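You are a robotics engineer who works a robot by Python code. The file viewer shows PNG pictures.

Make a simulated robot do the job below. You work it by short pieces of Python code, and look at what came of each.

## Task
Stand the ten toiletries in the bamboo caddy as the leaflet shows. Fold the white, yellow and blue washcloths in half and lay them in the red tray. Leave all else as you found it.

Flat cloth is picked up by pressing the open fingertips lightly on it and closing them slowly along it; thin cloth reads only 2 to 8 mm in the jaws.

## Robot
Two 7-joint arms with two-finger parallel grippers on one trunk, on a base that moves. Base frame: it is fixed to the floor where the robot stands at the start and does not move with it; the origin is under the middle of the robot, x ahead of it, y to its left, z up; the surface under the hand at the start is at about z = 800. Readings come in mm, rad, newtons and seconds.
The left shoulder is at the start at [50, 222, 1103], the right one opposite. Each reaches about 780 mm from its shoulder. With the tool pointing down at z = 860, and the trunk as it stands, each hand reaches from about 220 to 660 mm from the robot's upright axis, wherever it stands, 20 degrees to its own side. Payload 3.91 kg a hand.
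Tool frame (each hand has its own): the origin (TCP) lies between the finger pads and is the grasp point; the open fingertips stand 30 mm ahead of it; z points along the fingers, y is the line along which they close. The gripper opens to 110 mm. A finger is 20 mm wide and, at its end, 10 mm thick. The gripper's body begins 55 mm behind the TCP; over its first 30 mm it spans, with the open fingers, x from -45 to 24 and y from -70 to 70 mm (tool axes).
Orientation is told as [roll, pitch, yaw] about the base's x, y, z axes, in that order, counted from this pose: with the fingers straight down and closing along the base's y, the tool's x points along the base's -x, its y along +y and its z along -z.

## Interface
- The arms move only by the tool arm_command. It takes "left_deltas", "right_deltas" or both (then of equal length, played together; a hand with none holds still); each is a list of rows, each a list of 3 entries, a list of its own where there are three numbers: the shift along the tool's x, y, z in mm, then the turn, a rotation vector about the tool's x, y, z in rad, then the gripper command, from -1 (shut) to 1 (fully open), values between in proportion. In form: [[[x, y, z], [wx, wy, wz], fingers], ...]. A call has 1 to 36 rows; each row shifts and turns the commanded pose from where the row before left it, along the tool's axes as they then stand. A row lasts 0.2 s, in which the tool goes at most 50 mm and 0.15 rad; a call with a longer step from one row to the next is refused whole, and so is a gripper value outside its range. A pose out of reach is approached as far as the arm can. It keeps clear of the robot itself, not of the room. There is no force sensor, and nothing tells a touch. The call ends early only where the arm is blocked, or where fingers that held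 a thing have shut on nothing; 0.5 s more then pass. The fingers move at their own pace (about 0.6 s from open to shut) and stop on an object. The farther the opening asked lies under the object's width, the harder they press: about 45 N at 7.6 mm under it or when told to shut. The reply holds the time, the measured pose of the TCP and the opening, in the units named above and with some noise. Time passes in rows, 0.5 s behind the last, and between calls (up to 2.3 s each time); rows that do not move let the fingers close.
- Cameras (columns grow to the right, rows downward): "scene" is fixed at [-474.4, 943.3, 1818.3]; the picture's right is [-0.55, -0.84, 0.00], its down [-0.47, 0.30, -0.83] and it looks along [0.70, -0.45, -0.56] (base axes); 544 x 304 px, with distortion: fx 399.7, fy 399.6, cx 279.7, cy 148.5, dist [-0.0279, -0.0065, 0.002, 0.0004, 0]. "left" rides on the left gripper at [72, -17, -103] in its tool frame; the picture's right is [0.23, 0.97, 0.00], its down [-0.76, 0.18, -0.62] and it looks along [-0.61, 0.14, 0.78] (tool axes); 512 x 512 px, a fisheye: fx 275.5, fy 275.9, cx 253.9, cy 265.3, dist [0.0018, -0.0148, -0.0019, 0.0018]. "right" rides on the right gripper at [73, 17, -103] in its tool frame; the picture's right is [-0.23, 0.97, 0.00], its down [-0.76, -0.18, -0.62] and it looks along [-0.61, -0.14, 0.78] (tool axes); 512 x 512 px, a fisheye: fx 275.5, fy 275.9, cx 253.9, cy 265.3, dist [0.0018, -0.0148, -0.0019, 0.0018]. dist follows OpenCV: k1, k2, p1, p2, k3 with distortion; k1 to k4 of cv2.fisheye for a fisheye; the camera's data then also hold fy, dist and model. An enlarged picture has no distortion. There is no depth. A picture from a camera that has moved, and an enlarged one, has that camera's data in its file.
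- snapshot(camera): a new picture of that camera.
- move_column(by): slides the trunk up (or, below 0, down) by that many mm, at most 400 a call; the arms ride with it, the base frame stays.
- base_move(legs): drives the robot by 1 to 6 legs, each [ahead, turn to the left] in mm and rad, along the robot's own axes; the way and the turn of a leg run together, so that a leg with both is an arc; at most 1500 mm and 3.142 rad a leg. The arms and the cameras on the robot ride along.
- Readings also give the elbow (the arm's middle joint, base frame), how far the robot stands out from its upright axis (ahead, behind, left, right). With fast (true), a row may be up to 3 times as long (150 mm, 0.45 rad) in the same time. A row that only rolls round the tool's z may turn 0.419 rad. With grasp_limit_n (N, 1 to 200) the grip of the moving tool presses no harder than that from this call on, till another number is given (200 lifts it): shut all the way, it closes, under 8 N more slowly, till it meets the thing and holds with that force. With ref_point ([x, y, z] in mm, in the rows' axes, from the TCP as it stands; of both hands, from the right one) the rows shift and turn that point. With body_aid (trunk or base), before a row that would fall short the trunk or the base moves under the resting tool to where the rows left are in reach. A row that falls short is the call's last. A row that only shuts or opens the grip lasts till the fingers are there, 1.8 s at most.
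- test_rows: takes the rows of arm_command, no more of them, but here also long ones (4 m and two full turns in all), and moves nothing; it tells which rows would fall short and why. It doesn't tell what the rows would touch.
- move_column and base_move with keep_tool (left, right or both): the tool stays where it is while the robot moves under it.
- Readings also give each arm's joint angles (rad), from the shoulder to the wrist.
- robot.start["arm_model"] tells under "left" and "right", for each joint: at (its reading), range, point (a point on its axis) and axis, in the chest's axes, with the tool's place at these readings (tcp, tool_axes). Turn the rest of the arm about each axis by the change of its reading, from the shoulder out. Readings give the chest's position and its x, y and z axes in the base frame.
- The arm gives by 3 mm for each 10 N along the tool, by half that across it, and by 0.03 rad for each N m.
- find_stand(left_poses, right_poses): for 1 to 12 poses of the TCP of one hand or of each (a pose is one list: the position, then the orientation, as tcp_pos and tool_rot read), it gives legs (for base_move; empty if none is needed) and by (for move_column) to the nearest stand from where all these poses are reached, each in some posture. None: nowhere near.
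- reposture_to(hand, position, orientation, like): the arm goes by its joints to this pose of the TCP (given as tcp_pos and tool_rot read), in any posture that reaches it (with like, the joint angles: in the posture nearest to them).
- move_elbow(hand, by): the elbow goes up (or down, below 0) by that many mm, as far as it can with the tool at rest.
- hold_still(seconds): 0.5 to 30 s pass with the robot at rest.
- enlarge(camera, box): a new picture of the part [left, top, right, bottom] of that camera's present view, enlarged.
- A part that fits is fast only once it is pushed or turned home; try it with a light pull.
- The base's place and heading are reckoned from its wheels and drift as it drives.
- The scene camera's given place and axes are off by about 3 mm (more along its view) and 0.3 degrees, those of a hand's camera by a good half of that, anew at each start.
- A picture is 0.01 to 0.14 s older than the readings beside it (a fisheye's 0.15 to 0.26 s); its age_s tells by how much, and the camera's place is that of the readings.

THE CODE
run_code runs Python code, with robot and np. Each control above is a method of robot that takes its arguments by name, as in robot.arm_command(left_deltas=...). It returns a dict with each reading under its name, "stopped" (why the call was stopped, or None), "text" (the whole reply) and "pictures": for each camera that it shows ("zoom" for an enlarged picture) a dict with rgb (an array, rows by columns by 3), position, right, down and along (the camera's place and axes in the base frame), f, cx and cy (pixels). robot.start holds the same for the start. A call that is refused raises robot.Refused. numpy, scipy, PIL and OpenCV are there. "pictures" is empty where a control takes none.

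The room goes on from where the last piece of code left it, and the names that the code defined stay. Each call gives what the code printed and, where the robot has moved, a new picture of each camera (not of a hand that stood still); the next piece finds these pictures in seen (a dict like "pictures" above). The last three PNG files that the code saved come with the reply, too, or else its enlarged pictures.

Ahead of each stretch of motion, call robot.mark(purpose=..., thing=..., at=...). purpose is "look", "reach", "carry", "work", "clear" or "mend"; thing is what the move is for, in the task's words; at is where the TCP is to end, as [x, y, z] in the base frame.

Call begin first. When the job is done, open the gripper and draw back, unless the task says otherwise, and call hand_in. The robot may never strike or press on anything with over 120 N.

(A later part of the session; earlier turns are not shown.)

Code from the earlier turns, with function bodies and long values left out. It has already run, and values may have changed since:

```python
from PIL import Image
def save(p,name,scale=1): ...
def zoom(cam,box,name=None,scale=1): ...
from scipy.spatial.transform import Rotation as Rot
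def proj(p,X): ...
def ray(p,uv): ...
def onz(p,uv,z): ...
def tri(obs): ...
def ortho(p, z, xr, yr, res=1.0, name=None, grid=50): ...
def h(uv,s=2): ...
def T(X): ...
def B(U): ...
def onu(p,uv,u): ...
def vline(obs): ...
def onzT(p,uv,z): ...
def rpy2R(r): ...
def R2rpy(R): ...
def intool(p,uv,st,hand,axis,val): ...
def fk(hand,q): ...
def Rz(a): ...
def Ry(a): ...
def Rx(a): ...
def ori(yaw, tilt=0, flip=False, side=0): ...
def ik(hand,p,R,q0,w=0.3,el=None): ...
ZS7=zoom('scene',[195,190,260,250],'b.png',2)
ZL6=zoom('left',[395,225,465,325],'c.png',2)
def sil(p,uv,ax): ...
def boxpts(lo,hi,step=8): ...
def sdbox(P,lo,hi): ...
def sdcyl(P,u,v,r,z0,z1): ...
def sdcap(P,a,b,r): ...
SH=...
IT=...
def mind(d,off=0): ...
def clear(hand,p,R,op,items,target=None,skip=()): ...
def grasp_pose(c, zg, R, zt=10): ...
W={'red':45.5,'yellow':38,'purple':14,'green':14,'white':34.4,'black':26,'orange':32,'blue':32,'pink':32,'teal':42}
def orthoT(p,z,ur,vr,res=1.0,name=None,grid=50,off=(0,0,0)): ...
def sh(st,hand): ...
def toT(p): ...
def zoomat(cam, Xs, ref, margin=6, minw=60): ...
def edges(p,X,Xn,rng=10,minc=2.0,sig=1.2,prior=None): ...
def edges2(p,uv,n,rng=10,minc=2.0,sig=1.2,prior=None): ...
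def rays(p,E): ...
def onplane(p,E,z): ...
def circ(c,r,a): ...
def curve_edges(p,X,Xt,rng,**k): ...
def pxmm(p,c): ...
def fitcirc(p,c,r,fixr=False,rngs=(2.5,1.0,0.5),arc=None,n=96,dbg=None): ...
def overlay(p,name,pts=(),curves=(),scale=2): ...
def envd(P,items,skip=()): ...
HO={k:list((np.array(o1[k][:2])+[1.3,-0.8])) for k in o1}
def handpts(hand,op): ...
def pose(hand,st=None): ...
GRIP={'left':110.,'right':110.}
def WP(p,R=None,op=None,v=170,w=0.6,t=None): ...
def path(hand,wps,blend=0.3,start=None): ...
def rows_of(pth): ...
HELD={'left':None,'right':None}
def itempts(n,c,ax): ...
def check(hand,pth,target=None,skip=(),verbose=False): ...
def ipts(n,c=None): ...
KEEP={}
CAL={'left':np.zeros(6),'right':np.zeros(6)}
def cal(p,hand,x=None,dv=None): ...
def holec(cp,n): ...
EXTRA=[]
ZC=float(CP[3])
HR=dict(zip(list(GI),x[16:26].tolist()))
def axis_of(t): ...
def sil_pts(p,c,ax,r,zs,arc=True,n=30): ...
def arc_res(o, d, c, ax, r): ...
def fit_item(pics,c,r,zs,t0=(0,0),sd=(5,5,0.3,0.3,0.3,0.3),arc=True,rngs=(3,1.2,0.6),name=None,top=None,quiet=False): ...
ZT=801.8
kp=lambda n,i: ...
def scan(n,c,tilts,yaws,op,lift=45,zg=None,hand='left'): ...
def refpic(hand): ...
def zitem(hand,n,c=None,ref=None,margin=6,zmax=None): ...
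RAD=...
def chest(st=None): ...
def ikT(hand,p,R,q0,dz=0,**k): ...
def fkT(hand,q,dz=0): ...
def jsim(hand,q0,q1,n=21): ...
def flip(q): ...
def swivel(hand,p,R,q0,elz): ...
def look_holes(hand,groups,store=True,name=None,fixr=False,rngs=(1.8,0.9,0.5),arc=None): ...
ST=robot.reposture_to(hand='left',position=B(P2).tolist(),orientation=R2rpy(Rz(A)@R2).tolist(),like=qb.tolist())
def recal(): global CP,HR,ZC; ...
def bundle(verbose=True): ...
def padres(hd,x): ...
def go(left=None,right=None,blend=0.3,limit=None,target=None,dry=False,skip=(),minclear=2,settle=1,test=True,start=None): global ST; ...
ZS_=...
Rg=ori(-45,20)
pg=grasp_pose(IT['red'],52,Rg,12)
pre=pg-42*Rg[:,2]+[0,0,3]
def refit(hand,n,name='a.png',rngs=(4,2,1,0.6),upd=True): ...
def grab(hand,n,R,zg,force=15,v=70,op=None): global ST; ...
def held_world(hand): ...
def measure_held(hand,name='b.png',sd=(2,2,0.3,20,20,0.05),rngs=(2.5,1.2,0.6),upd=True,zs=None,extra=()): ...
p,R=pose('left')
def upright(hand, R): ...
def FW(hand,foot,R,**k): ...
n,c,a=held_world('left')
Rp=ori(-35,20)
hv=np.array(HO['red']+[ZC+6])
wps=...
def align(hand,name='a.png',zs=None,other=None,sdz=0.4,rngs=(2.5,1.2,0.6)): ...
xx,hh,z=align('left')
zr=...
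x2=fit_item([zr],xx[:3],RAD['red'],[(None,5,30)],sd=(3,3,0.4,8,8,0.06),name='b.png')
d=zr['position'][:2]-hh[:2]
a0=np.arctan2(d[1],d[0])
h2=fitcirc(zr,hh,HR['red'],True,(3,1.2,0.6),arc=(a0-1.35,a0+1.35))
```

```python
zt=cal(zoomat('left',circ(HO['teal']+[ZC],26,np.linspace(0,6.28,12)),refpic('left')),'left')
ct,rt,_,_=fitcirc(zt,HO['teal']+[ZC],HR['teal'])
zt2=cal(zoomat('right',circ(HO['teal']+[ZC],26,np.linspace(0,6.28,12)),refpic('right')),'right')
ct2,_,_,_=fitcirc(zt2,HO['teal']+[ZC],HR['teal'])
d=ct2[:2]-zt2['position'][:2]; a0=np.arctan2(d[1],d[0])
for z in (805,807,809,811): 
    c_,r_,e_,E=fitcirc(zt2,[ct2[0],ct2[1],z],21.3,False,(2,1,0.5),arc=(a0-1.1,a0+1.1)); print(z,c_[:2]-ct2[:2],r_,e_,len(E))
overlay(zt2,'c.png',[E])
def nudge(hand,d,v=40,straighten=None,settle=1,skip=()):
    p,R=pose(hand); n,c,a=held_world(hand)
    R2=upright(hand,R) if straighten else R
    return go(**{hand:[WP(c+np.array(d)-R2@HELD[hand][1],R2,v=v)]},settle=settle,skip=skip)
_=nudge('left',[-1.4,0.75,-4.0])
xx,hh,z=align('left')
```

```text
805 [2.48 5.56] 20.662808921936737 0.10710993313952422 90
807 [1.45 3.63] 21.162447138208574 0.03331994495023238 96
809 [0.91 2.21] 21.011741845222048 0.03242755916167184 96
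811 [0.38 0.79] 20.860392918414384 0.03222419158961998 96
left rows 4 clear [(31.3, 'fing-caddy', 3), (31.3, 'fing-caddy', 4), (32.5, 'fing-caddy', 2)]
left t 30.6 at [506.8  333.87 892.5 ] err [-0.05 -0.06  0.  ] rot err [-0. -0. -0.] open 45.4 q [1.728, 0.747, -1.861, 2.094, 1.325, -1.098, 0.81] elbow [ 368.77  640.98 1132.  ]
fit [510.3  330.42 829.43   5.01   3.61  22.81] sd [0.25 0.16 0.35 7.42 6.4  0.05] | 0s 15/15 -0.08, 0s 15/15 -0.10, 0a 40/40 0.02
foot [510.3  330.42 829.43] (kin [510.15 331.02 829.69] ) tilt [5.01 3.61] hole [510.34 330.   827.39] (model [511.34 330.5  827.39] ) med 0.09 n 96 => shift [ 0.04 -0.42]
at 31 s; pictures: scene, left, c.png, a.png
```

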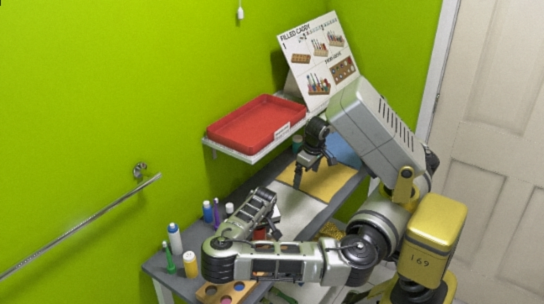

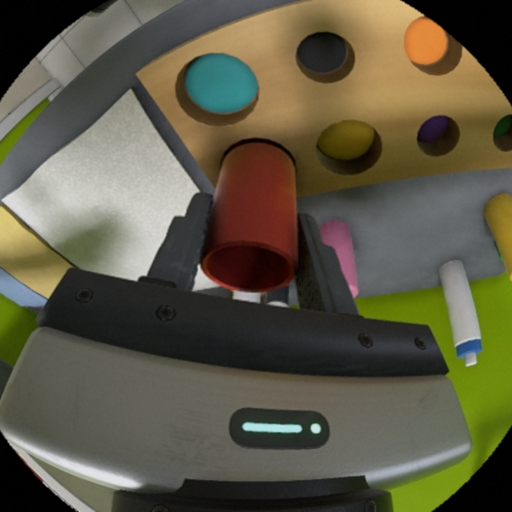

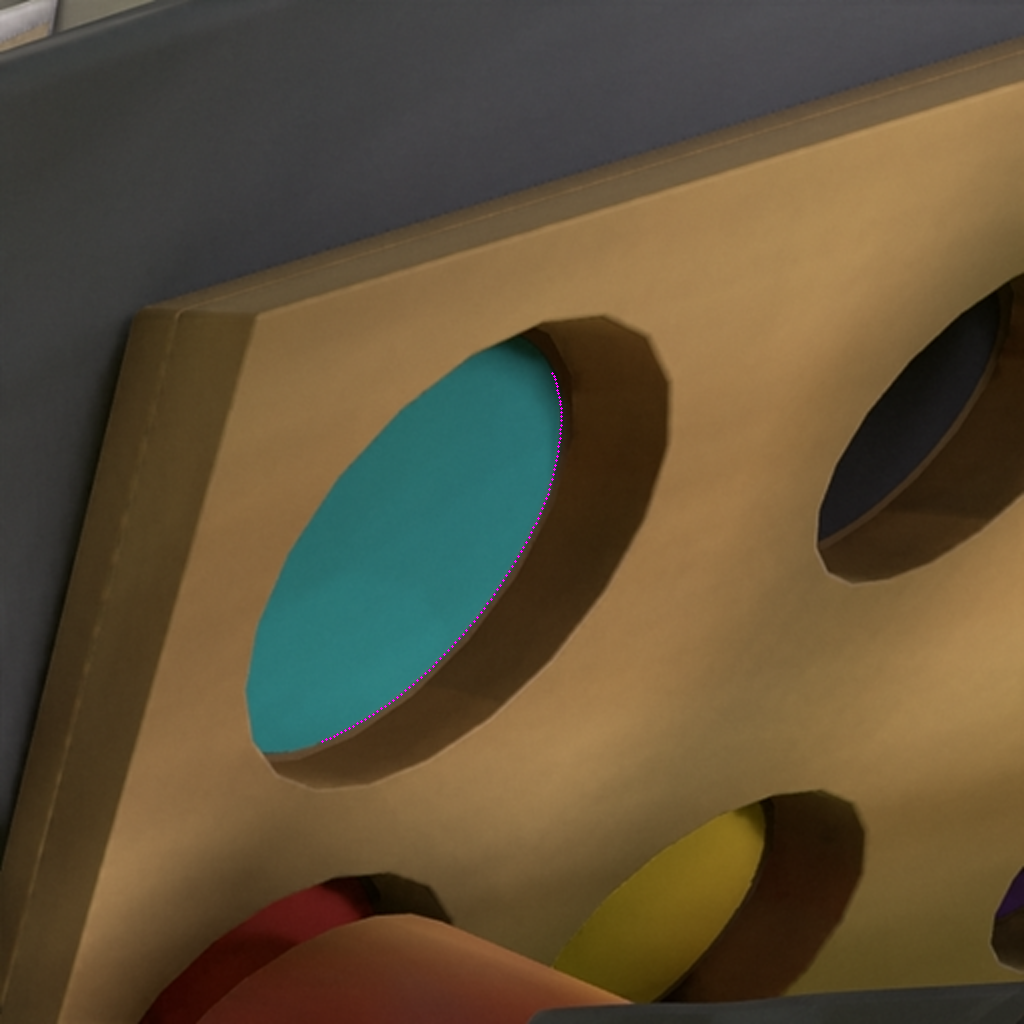

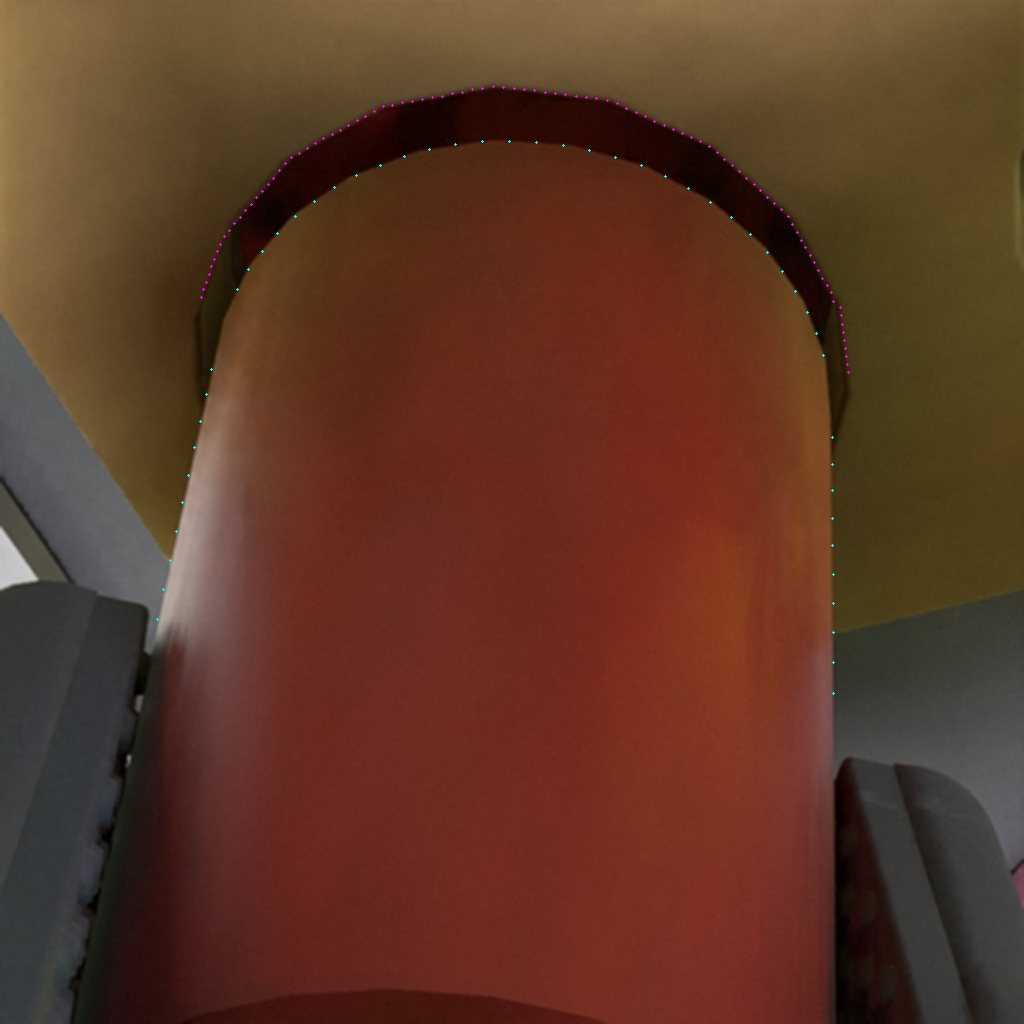

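```python
ZF=811.8
def insert(hand,xx,hh,extra=(0,0),v=35,name='a.png',zs=None):
    d=hh[:2]-xx[:2]+np.array(extra); p,R=pose(hand); dz=xx[2]-ZF
    rel0=R.T@(xx[:3]-p)
    go(**{hand:[WP(p+[d[0],d[1],-min(1.5,max(0.3,xx[2]-ZC-1.0))],R,v=15),WP(p+[d[0],d[1],-dz],R,v=v)]},blend=0.2)
    n,c,a=held_world(hand); P=itempts(n,c,a); z=cal(zoomat(hand,P,refpic(hand),margin=6),hand)
    top=SH[n][-1][2]
    overlay(z,name,[],[circ(c+[0,0,t],r_,np.linspace(0,6.28,50)) for r_,t in ((SH[n][0][0],SH[n][0][2]),(RAD[n],ZC-c[2]))],scale=1.5)
    return z
zb=cal(zoomat('left',itempts(*held_world('left')),refpic('left'),margin=6),'left'); n,c,a=held_world('left')
overlay(zb,'b.png',[],[circ(c+[0,0,72],22.8,np.linspace(0,6.28,50))],scale=1.5)
z=insert('left',xx,hh,extra=(0.15,-0.05))
```

```text
left rows 5 clear [(13.7, 'fing-caddy', 4), (13.7, 'fing-caddy', 5), (16.8, 'fing-caddy', 3)]
left t 31.7 at [506.56 333.54 876.6 ] err [-0.43  0.14  1.73] rot err [ 0.19 -1.36  2.35] open 45.4 q [1.689, 0.74, -1.876, 2.087, 1.274, -1.075, 0.826] elbow [ 370.63  640.24 1123.  ]
at 32 s; pictures: scene, left, b.png, a.png
```

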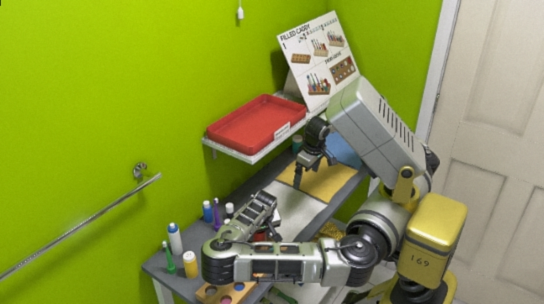

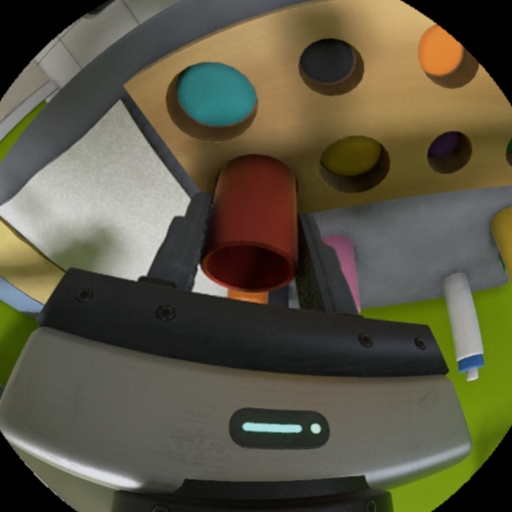

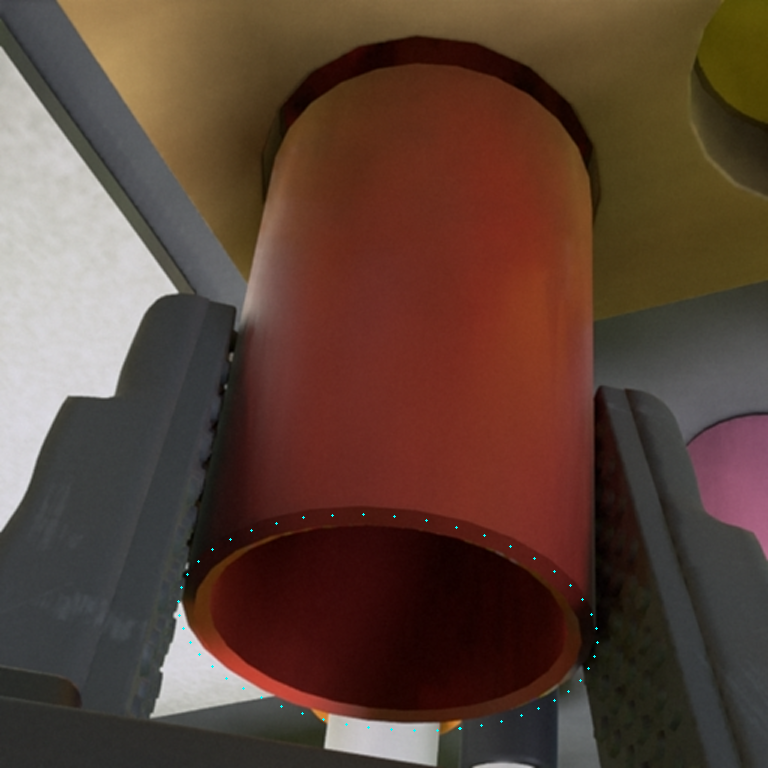

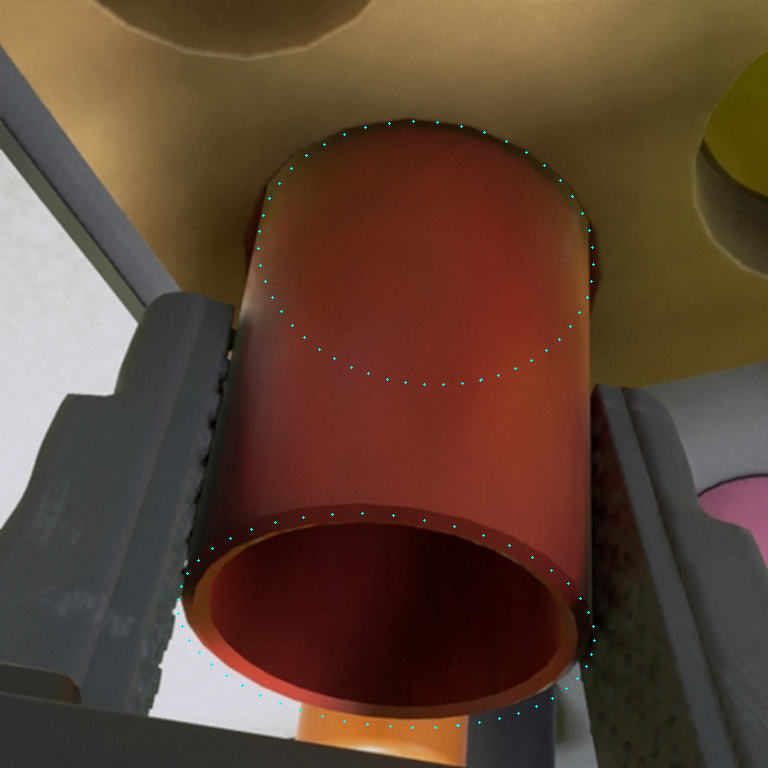

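```python
ZF=813.4
def release_wps(hand,op,rise=45,back=0):
    n,c,a=held_world(hand); IT[n]=[HO[n][0],HO[n][1],ZF]; HELD[hand]=None; GRIP[hand]=W[n]
    p,R=pose(hand)
    return [WP(p,R,op,t=0.5),WP(p+[0,0,rise]-back*R[:,2],R,op,v=130)]
W.update({'red':45.4})
scan('yellow',IT['yellow'],(20,25,30),(-40,-30,-20,-10,0),54)
_it=dict(IT); IT['red']=HO['red']+[ZF]
scan('yellow',HO['yellow']+[ZF],(20,25,30),(-85,-75,-65,-55),48,lift=0); IT.update(_it)
Rg=ori(-20,25); pg=grasp_pose(IT['yellow'],58,Rg,12); pre=pg-45*Rg[:,2]+[0,0,6]
robot.mark(purpose="clear",thing="red cup",at=B(pose('left')[0]+[0,0,45]).tolist())
w=release_wps('left',60,45)
_=go(left=w+[WP(pre+[-35,-25,18],Rg,56,v=200),WP(pre,Rg,56,v=110)],target='red',dry=True)
```

```text
yellow 20 -40:16bgre -30:19fgre -20:23fgre -10:29bgre 0:34bgre
yellow 25 -40:17fgre -30:18fgre -20:22fgre -10:28fgre 0:34fgre
yellow 30 -40:17fgre -30:18fgre -20:21fgre -10:27fgre 0:33fgre
yellow 20 -85:22fcad -75:18fred -65:14fred -55:9fred
yellow 25 -85:21fcad -75:17fred -65:13fred -55:7fred
yellow 30 -85:21fred -75:16fred -65:12fred -55:6fred
left rows 14 clear [(9.5, 'fing-yellow', 12), (10.9, 'fing-yellow', 13), (10.9, 'fing-yellow', 14)]
every row is in reach
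at 32 s; pictures: scene
```

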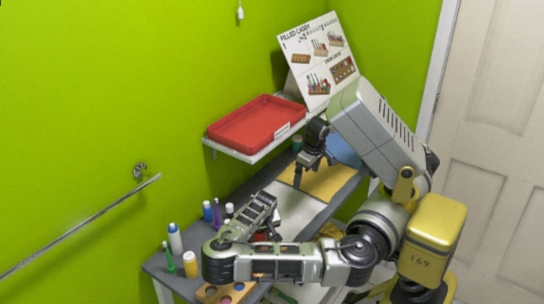

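```python
def fing_to(hand,P,n): return [round(float(envd(handpts(hand,o)[0]@R.T+p,{n:IT[n]})[n].min()),1) for p,R,o in P]
P=go(left=w,target='red',settle=0,blend=0.2); print(fing_to('left',P['left'],'red'))
robot.mark(purpose="reach",thing="yellow powder",at=B(pg).tolist())
_=go(left=[WP(pre+[-30,-20,22],Rg,56,v=200),WP(pre,Rg,56,v=100)])
xx=refit('left','yellow')
save(zoom('scene',[185,215,295,304]),'b.png',2)
```

```text
left rows 6 clear [(15.4, 'fing-caddy', 0), (15.4, 'fing-caddy', 1), (15.4, 'fing-caddy', 2)]
left t 33.6 at [506.31 333.74 919.8 ] err [-0.24  0.2  -1.8 ] rot err [1.34 0.28 0.35] open 60.5 q [1.789, 0.754, -1.833, 2.103, 1.401, -1.134, 0.792] elbow [ 365.06  642.46 1147.  ]
[-0.5, 2.1, 4.9, 6.8, 6.8, 6.8, 8.0]
left rows 10 clear [(3.2, 'fing-red', 1), (6.5, 'fing-red', 2), (7.4, 'fing-red', 0)]
left t 35.8 at [596.63 547.71 918.2 ] err [1.02 0.32 0.74] rot err [ 1.82 -0.31  3.3 ] open 57.4 q [1.784, 1.162, -1.878, 1.772, 1.506, -1.025, 0.295] elbow [ 273.25  720.   1125.  ]
fit [617.62 538.18 801.8    0.     0.    18.79] sd [0.13 0.08 0.01 0.01 0.01 0.07] | 0s 15/15 -0.01, 0s 15/15 -0.17, 0a 40/40 0.01
yellow moved [-0.63 -0.97]
at 36 s; pictures: scene, left, a.png, b.png
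```

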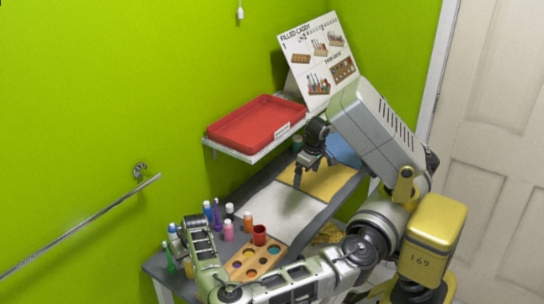

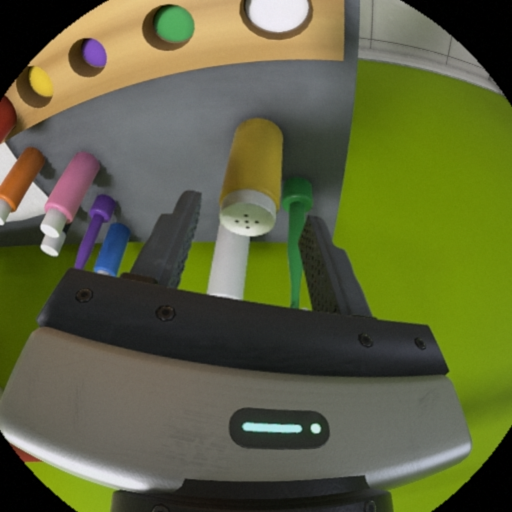

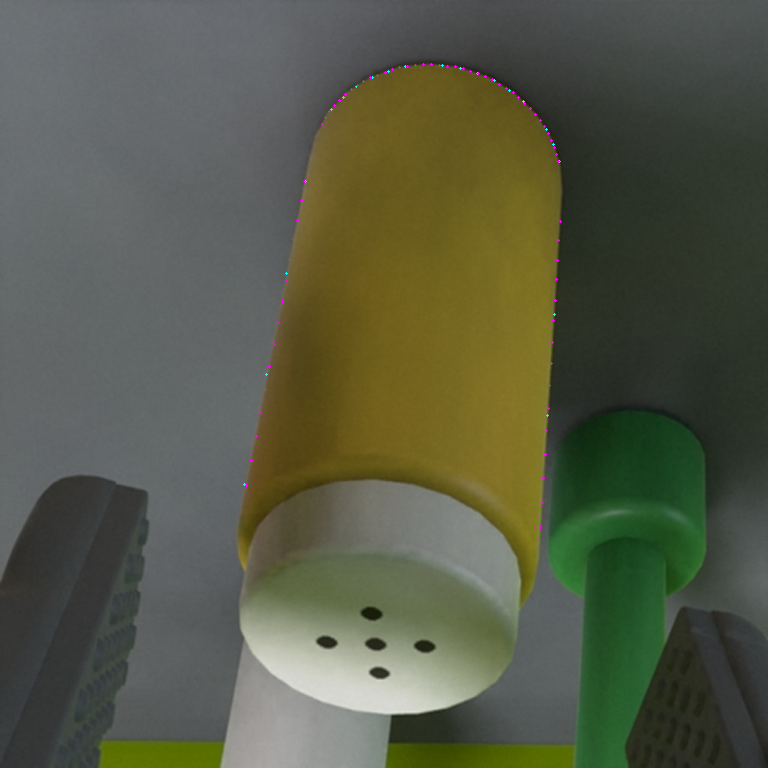

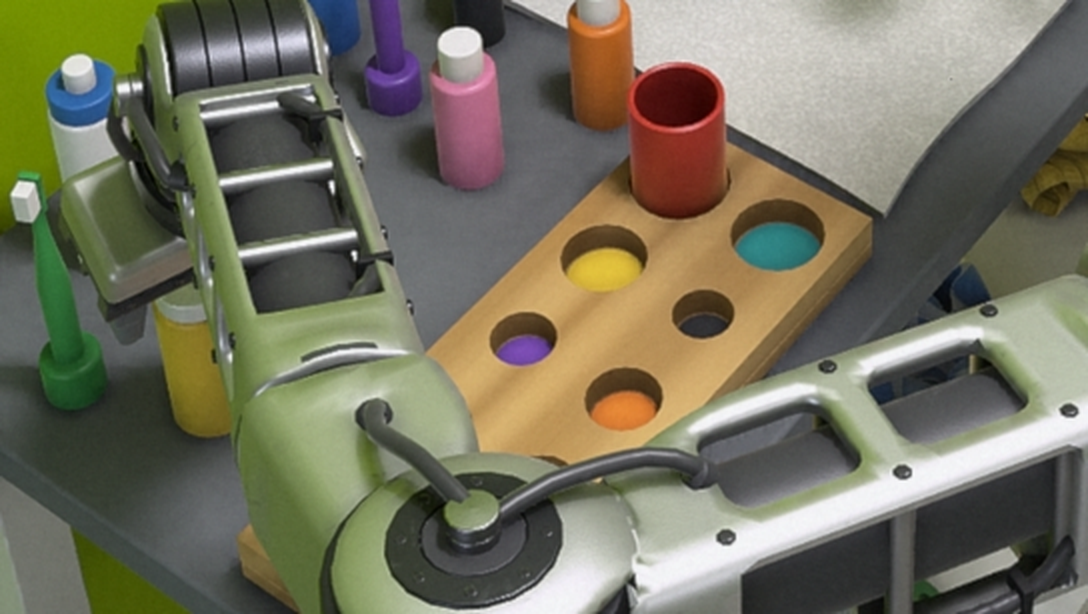

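```python
KEEP['green3']=zitem('left','green'); KEEP['white3']=zitem('left','white')
grab('left','yellow',Rg,(58,12))
W['yellow']=ST['left_opening']
n,c,a=held_world('left'); Rp=ori(-68,25); hv=np.array(HO['yellow']+[ZC+3.5])+[-0.8,0,0]
wps=[FW('left',c+[-3,-2,42],Rg,v=110),FW('left',hv+[8,25,24],Rp,v=170),FW('left',hv+[0,0,14],Rp,v=90),FW('left',hv,Rp,v=50)]
robot.mark(purpose="carry",thing="yellow powder",at=B(wps[-1]['p']-[0,0,17]).tolist())
_=go(left=wps)
def align2(hand,name='a.png',name2='b.png',zs=None,use2=True):
    xx,hh,z=align(hand,name,zs); sh1=hh[:2]-xx[:2]; oh='right' if hand=='left' else 'left'; n=HELD[hand][0]
    d1=z['position'][:2]-hh[:2]; d1/=np.linalg.norm(d1); l1=np.array([-d1[1],d1[0]])
    print('view dir',d1,'along',sh1@d1,'lateral',sh1@l1)
    if use2:
        P=itempts(*held_world(hand)); P=P[P[:,2]<xx[2]+45]
        zr=cal(zoomat(oh,np.vstack([P,circ(hh,HR[n]+3,np.linspace(0,6.28,12))]),refpic(oh)),oh)
        x2=fit_item([zr],xx[:3],RAD[n],zs or [(None,5,30)],sd=(3,3,0.4,8,8,0.06))
        d=zr['position'][:2]-hh[:2]; a0=np.arctan2(d[1],d[0]); h2=fitcirc(zr,hh,HR[n],True,(3,1.2,0.6),arc=(a0-1.35,a0+1.35))
        overlay(zr,name2,[h2[3]],[X for _,_,X,_ in sil_pts(zr,x2[:3],axis_of(x2[3:5]),x2[5],zs or [(None,5,30)],True,20)],scale=1.5)
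        sh2=h2[0][:2]-x2[:2]; d2=d/np.linalg.norm(d); l2=np.array([-d2[1],d2[0]])
        print('other cam shift',sh2,'n',len(h2[3]),'stereo',np.linalg.solve(np.array([l1,l2]),[sh1@l1,sh2@l2]))
    return xx,hh
xx,hh=align2('left')
```

```text
clear [(22.5, 'fing-green', 6), (23.7, 'fing-green', 5), (26.9, 'fing-green', 4)] target 7.74802975207589
None t 39.0 err [-0.32 -0.38  0.12] rot err [ 0.46  1.25 -6.54] open 37.1 foot in tool [24.33  0.5  64.78] q [1.667, 1.087, -1.892, 1.688, 1.461, -0.913, 0.298]
left rows 15 clear [(14.4, 'fing-red', 13), (14.4, 'fing-red', 14), (14.4, 'fing-red', 15)]
left t 42.2 at [508.56 392.27 899.3 ] err [ 0.22 -0.89 -0.59] rot err [ 3.55 -3.46 -0.68] open 37.1 q [1.731, 1.016, -1.859, 2.039, 1.66, -0.97, -0.204] elbow [ 311.16  696.27 1121.  ]
fit [509.63 388.51 830.    -3.    -4.4   18.81] sd [0.18 0.27 0.36 6.71 7.43 0.05] | 0s 15/15 -0.10, 0s 12/15 -0.10, 0a 38/40 0.02
foot [509.63 388.51 830.  ] (kin [511.23 387.85 830.29] ) tilt [-3.  -4.4] hole [509.96 388.6  827.39] (model [511.57 388.5  827.39] ) med 0.08 n 96 => shift [0.33 0.09]
view dir [-0.51  0.86] along -0.09059440446365245 lateral -0.3295061548312906
fit [510.18 386.18 829.97  -0.8    0.61  18.85] sd [0.23 0.42 0.39 7.32 7.8  0.06] | 0s 13/15 -0.02, 0s 1/1 -0.19, 0a 28/32 -0.00
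other cam shift [0.34 1.46] n 64 stereo [-0.04  0.72]
at 42 s; pictures: scene, left, a.png, b.png
```

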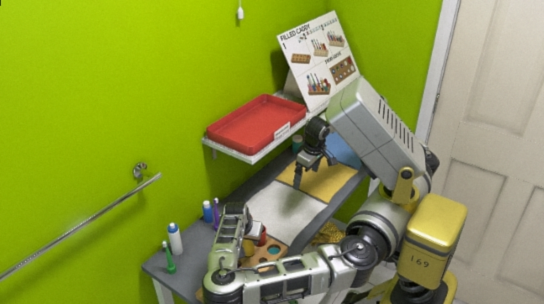

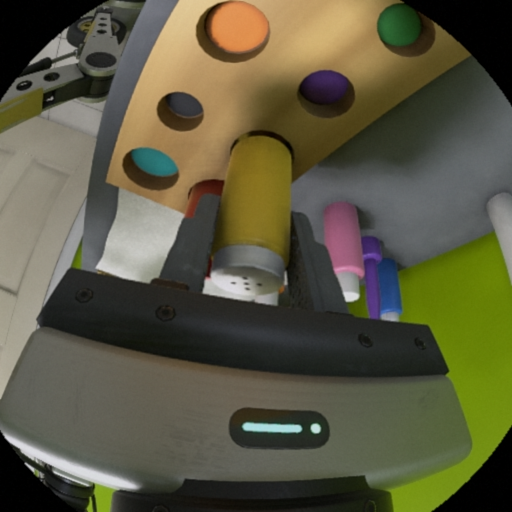

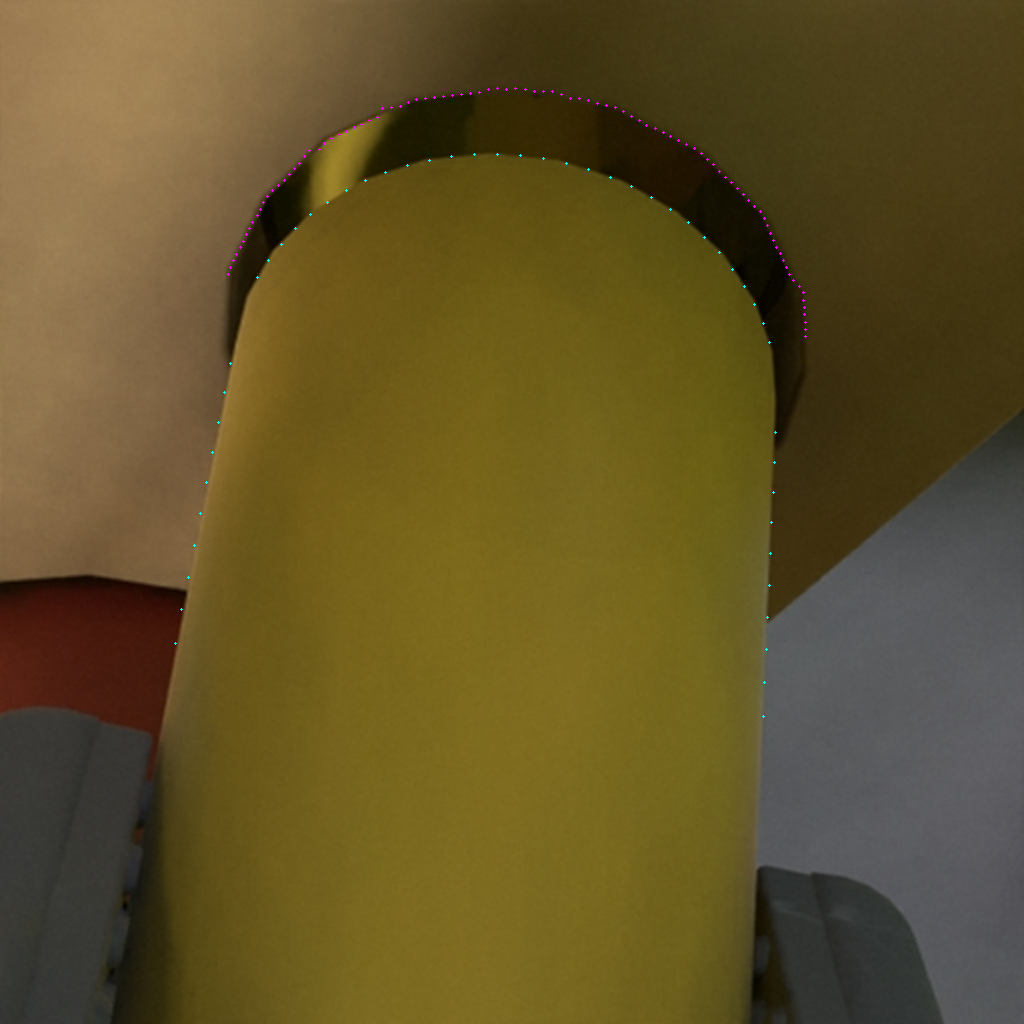

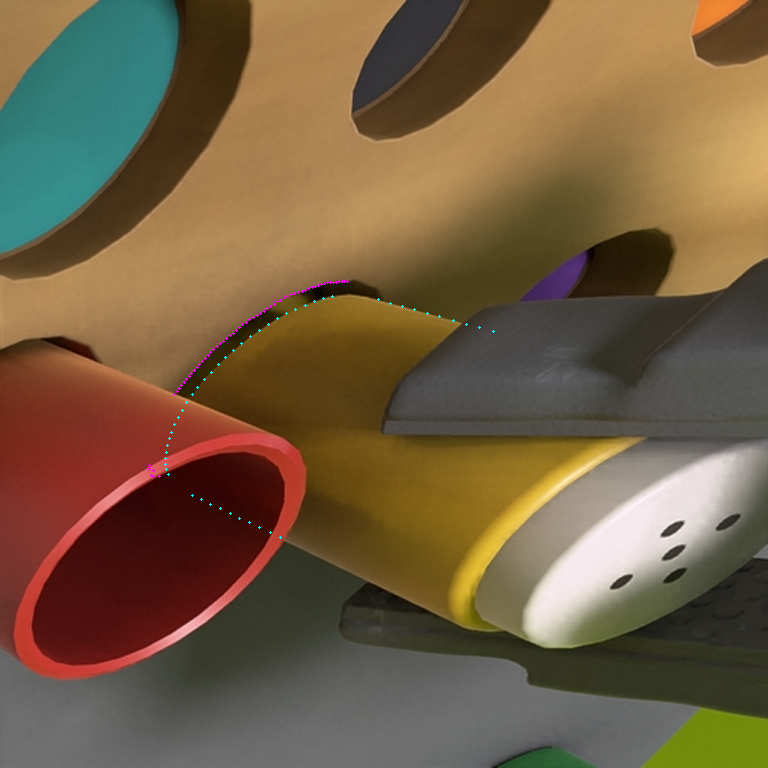

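```python
CMD={}
def insert(hand,xx,d,v=35,name='a.png',zf=None):
    p,R=pose(hand); dz=xx[2]-(zf or ZF); box=[185,110,335,320] if hand=='left' else [175,110,325,320]
    z0=zoom(hand,box)
    P=go(**{hand:[WP(p+[d[0],d[1],-min(1.5,max(0.3,xx[2]-ZC-1.0))],R,v=15),WP(p+[d[0],d[1],-dz],R,v=v)]},blend=0.2)
    CMD[hand]=P[hand][-1][:2]
    z1=zoom(hand,box); Image.fromarray(np.hstack([overlay(z0,None,scale=1.5),overlay(z1,None,scale=1.5)])).save(name)
insert('left',xx,(0.15,0.4))
```

```text
left rows 5 clear [(13.5, 'fing-red', 0), (13.7, 'fing-red', 1), (13.8, 'fing-red', 2)]
left t 43.3 at [509.27 392.96 882.8 ] err [0.56 0.29 0.1 ] rot err [-0.  0.  2.] open 37.1 q [1.695, 1.012, -1.873, 2.028, 1.627, -0.939, -0.206] elbow [ 313.02  695.52 1115.  ]
at 43 s; pictures: scene, left, a.png
```

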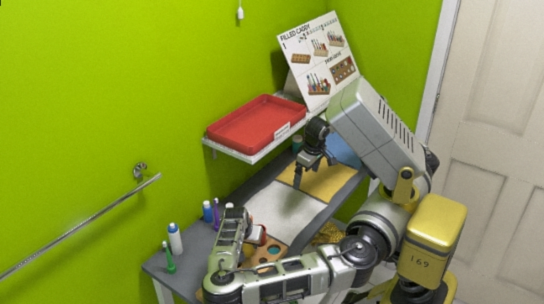

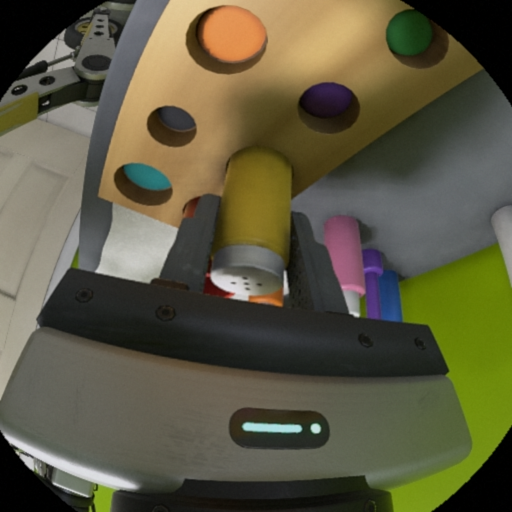

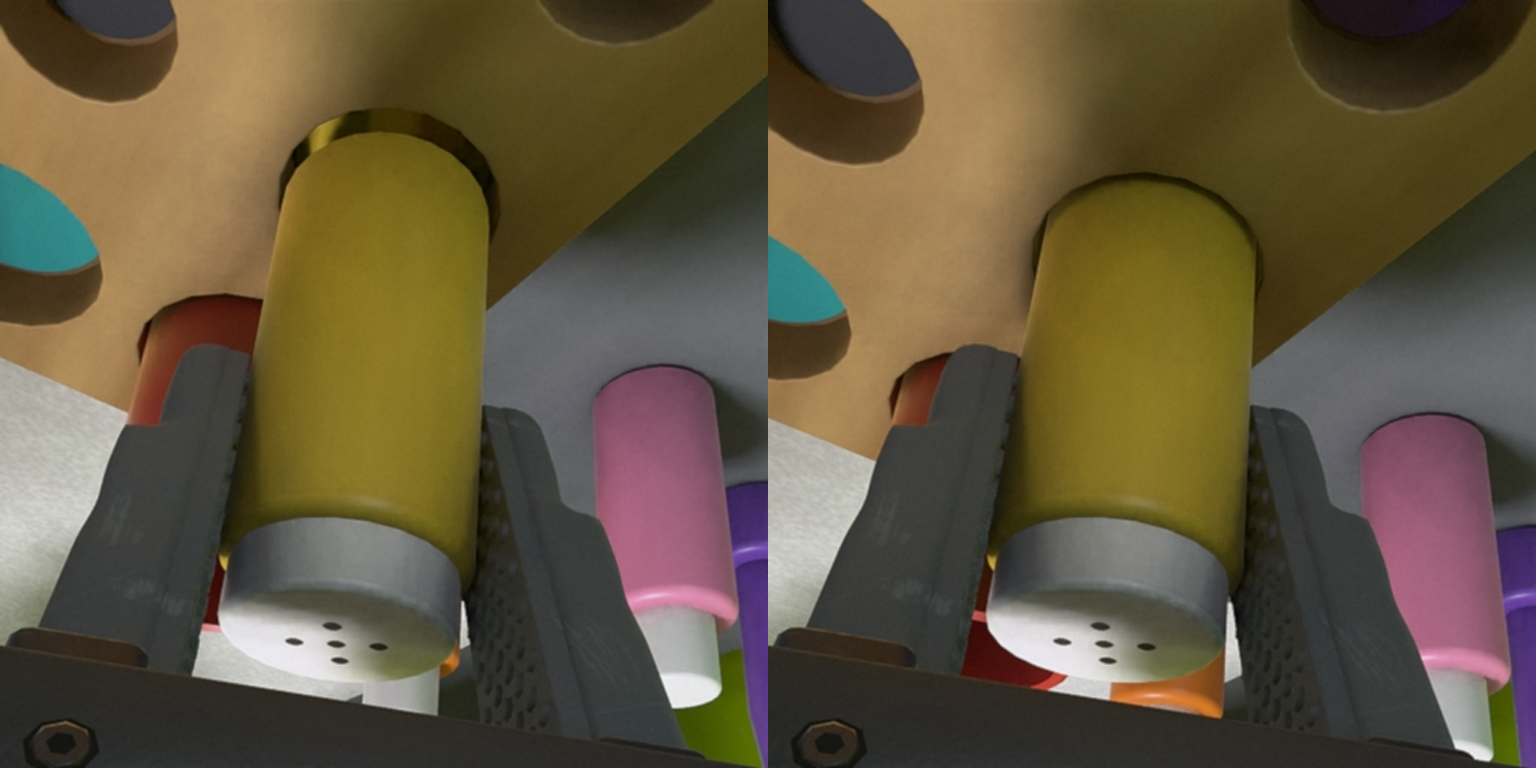

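```python
def release(hand,op,rise,thing,back=0,extra=()):
    n=HELD[hand][0]; p0,R0_=CMD.get(hand) or pose(hand)
    IT[n]=[HO[n][0],HO[n][1],ZF]; HELD[hand]=None; GRIP[hand]=W[n]; p,R=pose(hand)
    w=[WP(p,R,op,t=0.45),WP(p+[0,0,rise]-back*R[:,2],R,op,v=140)]+list(extra)
    robot.mark(purpose="clear",thing=thing,at=B(w[-1]['p']).tolist())
    P=path(hand,w,0.2,(p0,R0_)); print('fingers to item',fing_to(hand,P,n))
    go(**{hand:w},target=n,settle=0,blend=0.2,start={hand:(p0,R0_)}); CMD.pop(hand,None)
release('left',52,68,"yellow powder")
for nm,Z,pp,s in (('purple',ZS7,[(412,91),(428,82),(443,87),(427,99),(401,93),(414,98)],2),('green',ZL6,[(738,792),(686,808),(800,858),(802,880),(750,897),(746,877)],2)):
    Zt=dict(Z); print(nm,[np.round(T(onz(Z,h(q,s),936))[:2],1).tolist() for q in pp])
zg_=cal(KEEP['green2'],'left'); print([np.round(onz(zg_,h((a-768,b),1.5),937)[:2],1).tolist() for a,b in [(1167,634),(1213,615),(1231,634),(1190,654),(1147,650),(1178,669)]])
save(zoom('scene',[200,188,235,215]),'a.png',2)
zz=zitem('left','purple'); save(zz,'b.png',2)
scan('purple',IT['purple'],(8,14,20,28,36),(-30,-15,0,10,20,30,45),36,lift=35,zg=(62,23))
scan('purple',HO['purple']+[ZF],(8,14,20,28,36),(-120,-105,-90,-75,-60),30,lift=0,zg=(62,23))
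```

```text
fingers to item [-1.6, 1.7, 5.5, 6.5, 6.6, 10.1, 21.3]
left rows 6 clear [(13.8, 'fing-red', 0), (13.8, 'fing-red', 1), (14.0, 'fing-red', 2)]
left t 45.6 at [509.46 393.43 950.8 ] err [0.19 0.46 0.  ] rot err [-0.  0.  0.] open 52.2 q [1.824, 1.026, -1.794, 2.037, 1.768, -1.08, -0.213] elbow [ 306.51  698.12 1139.  ]
purple [[671.1, 349.7], [669.9, 343.4], [664.2, 342.4], [664.4, 349.8], [673.3, 352.5], [668.2, 351.9]]
green [[636.4, 563.4], [639.3, 556.4], [655.9, 580.5], [662.2, 583.2], [665.7, 576.2], [659.9, 573.4]]
[[671.3, 568.5], [668.1, 576.5], [675.7, 578.8], [679.9, 571.5], [675.4, 564.6], [684.5, 569.0]]
purple 8 -30:2bpur -15:2bpur 0:2bpur 10:2bpur 20:2bpur 30:2bpur 45:-1wshe
purple 14 -30:3bpur -15:3bpur 0:3bpur 10:3bpur 20:2wshe 30:-6wshe 45:-17wshe
purple 20 -30:4bpur -15:4bpur 0:4bpur 10:4bpur 20:-5wshe 30:-17wshe 45:-32wshe
purple 28 -30:7bpur -15:7bpur 0:7bpur 10:2wshe 20:-15wshe 30:-30wshe 45:-51wshe
purple 36 -30:3byel -15:3byel 0:11bred 10:-0wshe 20:-20wshe 30:-35wshe 45:-36wshe
purple 8 -120:2bpur -105:2bpur -90:2bpur -75:2bpur -60:2bpur
purple 14 -120:3bpur -105:3bpur -90:3bpur -75:3bpur -60:3bpur
purple 20 -120:4bpur -105:4bpur -90:4bpur -75:4bpur -60:4bpur
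purple 28 -120:7bpur -105:7bpur -90:7bpur -75:7bpur -60:7bpur
purple 36 -120:16bpur -105:16bpur -90:16bpur -75:16bpur -60:16bpur
at 46 s; pictures: scene, left, a.png, b.png
```

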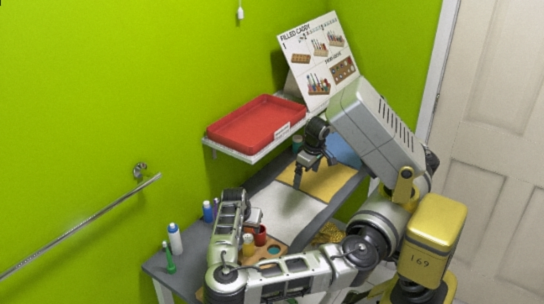

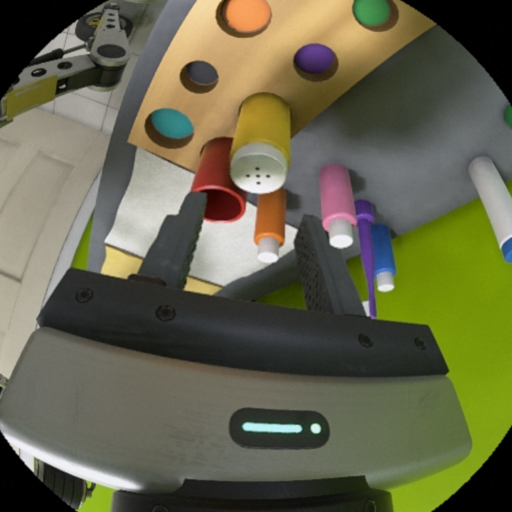

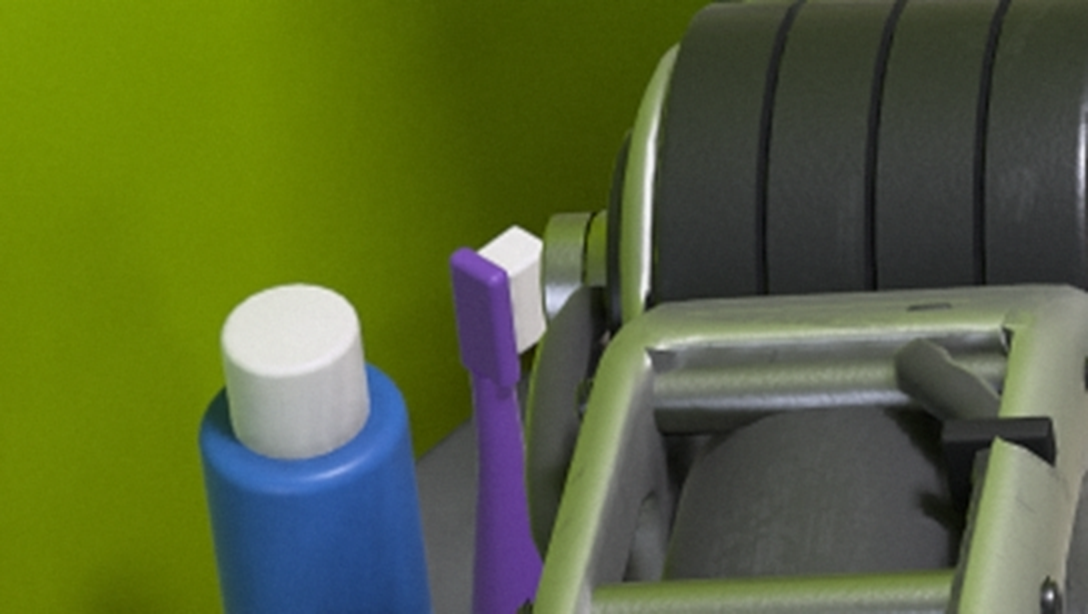

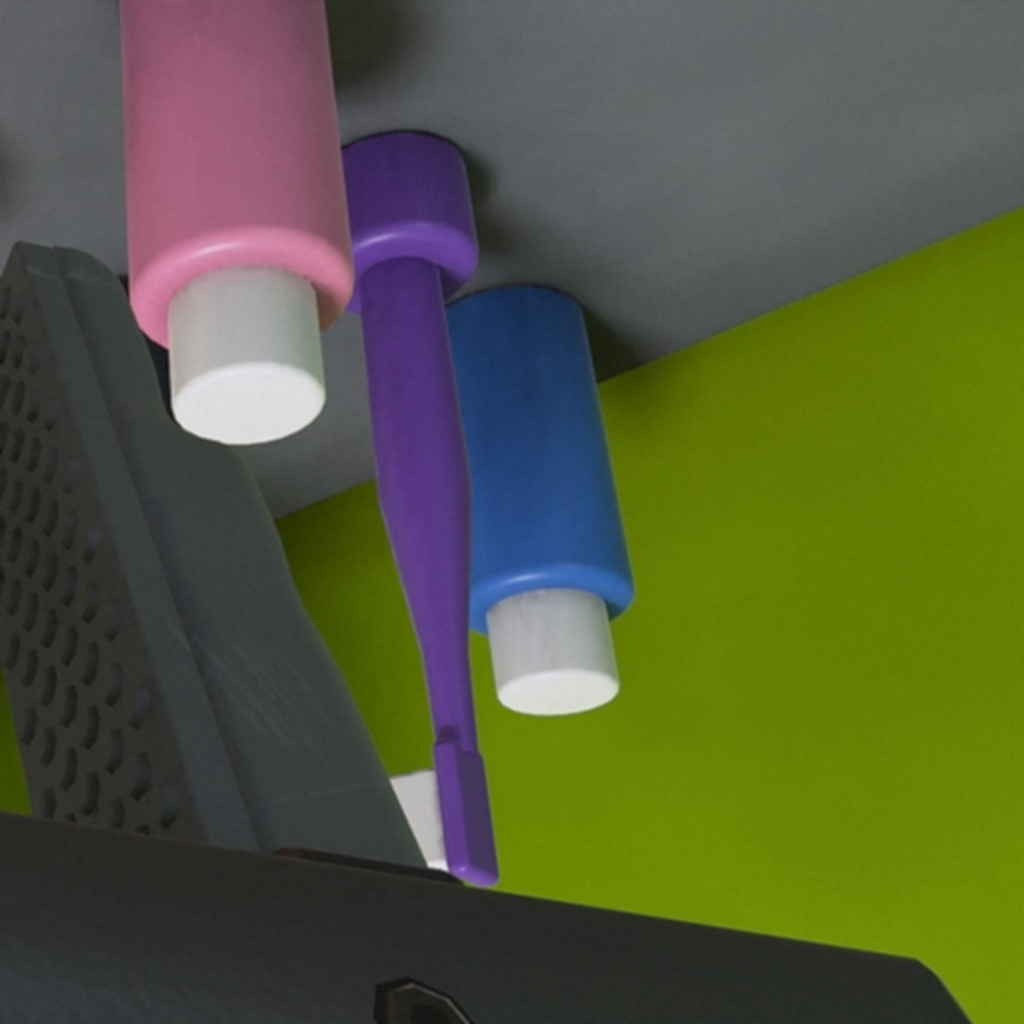

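```python
SH['purple']=SH['green']=[(14,0,21),(7.2,21,85),(4,85,114),(9,114,137)]
xx=fit_item([zz],IT['purple'],RAD['purple'],ZS_['purple'],sd=(5,5,0.01,0.01,0.01,0.1),rngs=(3,1.5,0.6)); IT['purple']=[xx[0],xx[1],ZT]
Rg=ori(-10,28); pg=grasp_pose(IT['purple'],61,Rg,22); pre=pg-38*Rg[:,2]+[-8,1,0]
robot.mark(purpose="reach",thing="purple toothbrush",at=B(pg).tolist())
w=[WP(pre+[-45,15,22],ori(-22,28),40,v=170,w=0.7),WP(pre,Rg,40,v=100)]
P=path('left',w); print(fing_to('left',P,'purple'))
_=go(left=w)
xx=refit('left','purple')
```

```text
fit [675.27 350.43 801.8    0.     0.    13.84] sd [0.14 0.11 0.01 0.01 0.01 0.08] | 0s 15/15 -0.17, 0s 6/15 0.22, 0s 14/15 0.18, 0s 15/15 0.02, 0a 29/38 -0.00
[120.2, 115.7, 104.2, 91.8, 80.0, 69.0, 57.8, 44.6, 32.2, 21.9, 17.4]
left rows 11 clear [(11.7, 'fing-pink', 8), (16.9, 'fing-yellow', 3), (17.1, 'fing-yellow', 2)]
left t 48.1 at [640.16 357.   915.8 ] err [0.63 0.67 0.02] rot err [-5.8   2.73  0.64] open 40.2 q [1.738, 0.606, -1.861, 1.669, 1.279, -1.07, 1.011] elbow [ 391.83  607.02 1140.  ]
fit [675.03 348.63 801.8   -0.    -0.    13.86] sd [0.22 0.09 0.01 0.01 0.01 0.08] | 0s 4/6 0.17, 0s 14/15 -0.06, 0s 1/11 -0.35, 0s 13/15 0.06, 0a 17/32 -0.08
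purple moved [-0.24 -1.8 ]
at 48 s; pictures: scene, left, a.png
```

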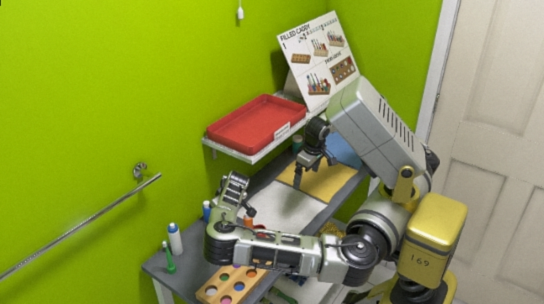

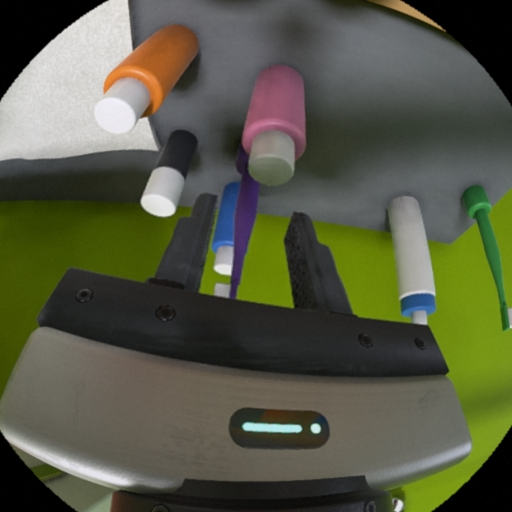

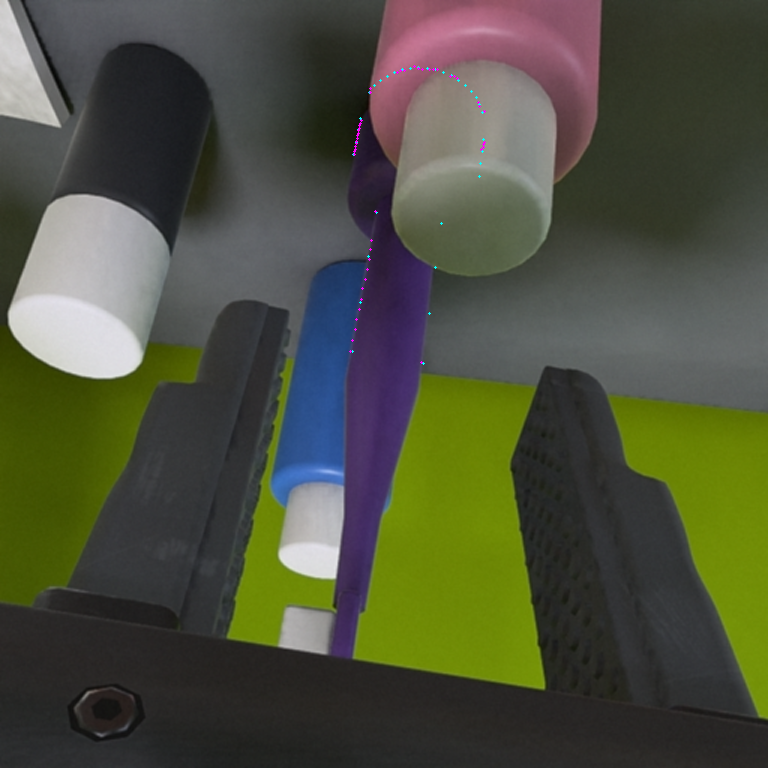

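```python
z1=zitem('left','purple'); zp=zitem('left','pink'); zk=zitem('left','black')
xp=fit_item([zp],IT['pink'],RAD['pink'],ZS_['pink'],sd=(5,5,0.01,0.01,0.01,0.1),rngs=(4,2,1,0.6))
xk=fit_item([zk],IT['black'],RAD['black'],ZS_['black'],sd=(5,5,0.01,0.01,0.01,0.1),rngs=(4,2,1,0.6))
xp0=fit_item([zz],IT['pink'],RAD['pink'],[(None,30,58)],sd=(5,5,0.01,0.01,0.01,0.05),rngs=(4,2,1,0.6),arc=False)
print('pink earlier',IT['pink'])
xa=fit_item([z1],[677,349,ZT],6.7,[(None,40,62)],sd=(1,5,0.01,0.01,0.01,0.5),rngs=(3,1.5,0.6),arc=False,name='a.png')
xb=fit_item([z1,zz],[677,349,ZT],6.7,[(None,40,62)],sd=(5,5,0.01,0.01,0.01,0.5),rngs=(3,1.5,0.6),arc=False,name='b.png')
```

```text
fit [618.01 361.19 801.8    0.     0.    15.8 ] sd [0.13 0.06 0.01 0.01 0.01 0.07] | 0s 15/15 -0.03, 0s 15/15 -0.03, 0a 40/40 0.00
fit [675.08 287.76 801.8   -0.    -0.    12.83] sd [0.13 0.09 0.01 0.01 0.01 0.07] | 0s 14/15 -0.06, 0s 12/15 0.04, 0a 40/40 -0.01
fit [615.19 362.39 801.8    0.     0.    15.85] sd [0.89 0.69 0.01 0.01 0.01 0.05] | 0s 15/15 0.01, 0s 15/15 -0.00
pink earlier [615.5, 362.2, 801.8]
fit [676.95 348.2  801.8   -0.    -0.     6.86] sd [1.   0.12 0.01 0.01 0.01 0.1 ] | 0s 15/15 0.05, 0s 14/15 0.02
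fit [679.57 347.9  801.8    0.    -0.     7.17] sd [0.27 0.12 0.01 0.01 0.01 0.07] | 0s 15/15 -0.10, 0s 14/15 -0.15, 1s 15/15 0.11, 1s 12/15 0.12
at 48 s; pictures: a.png, b.png
```

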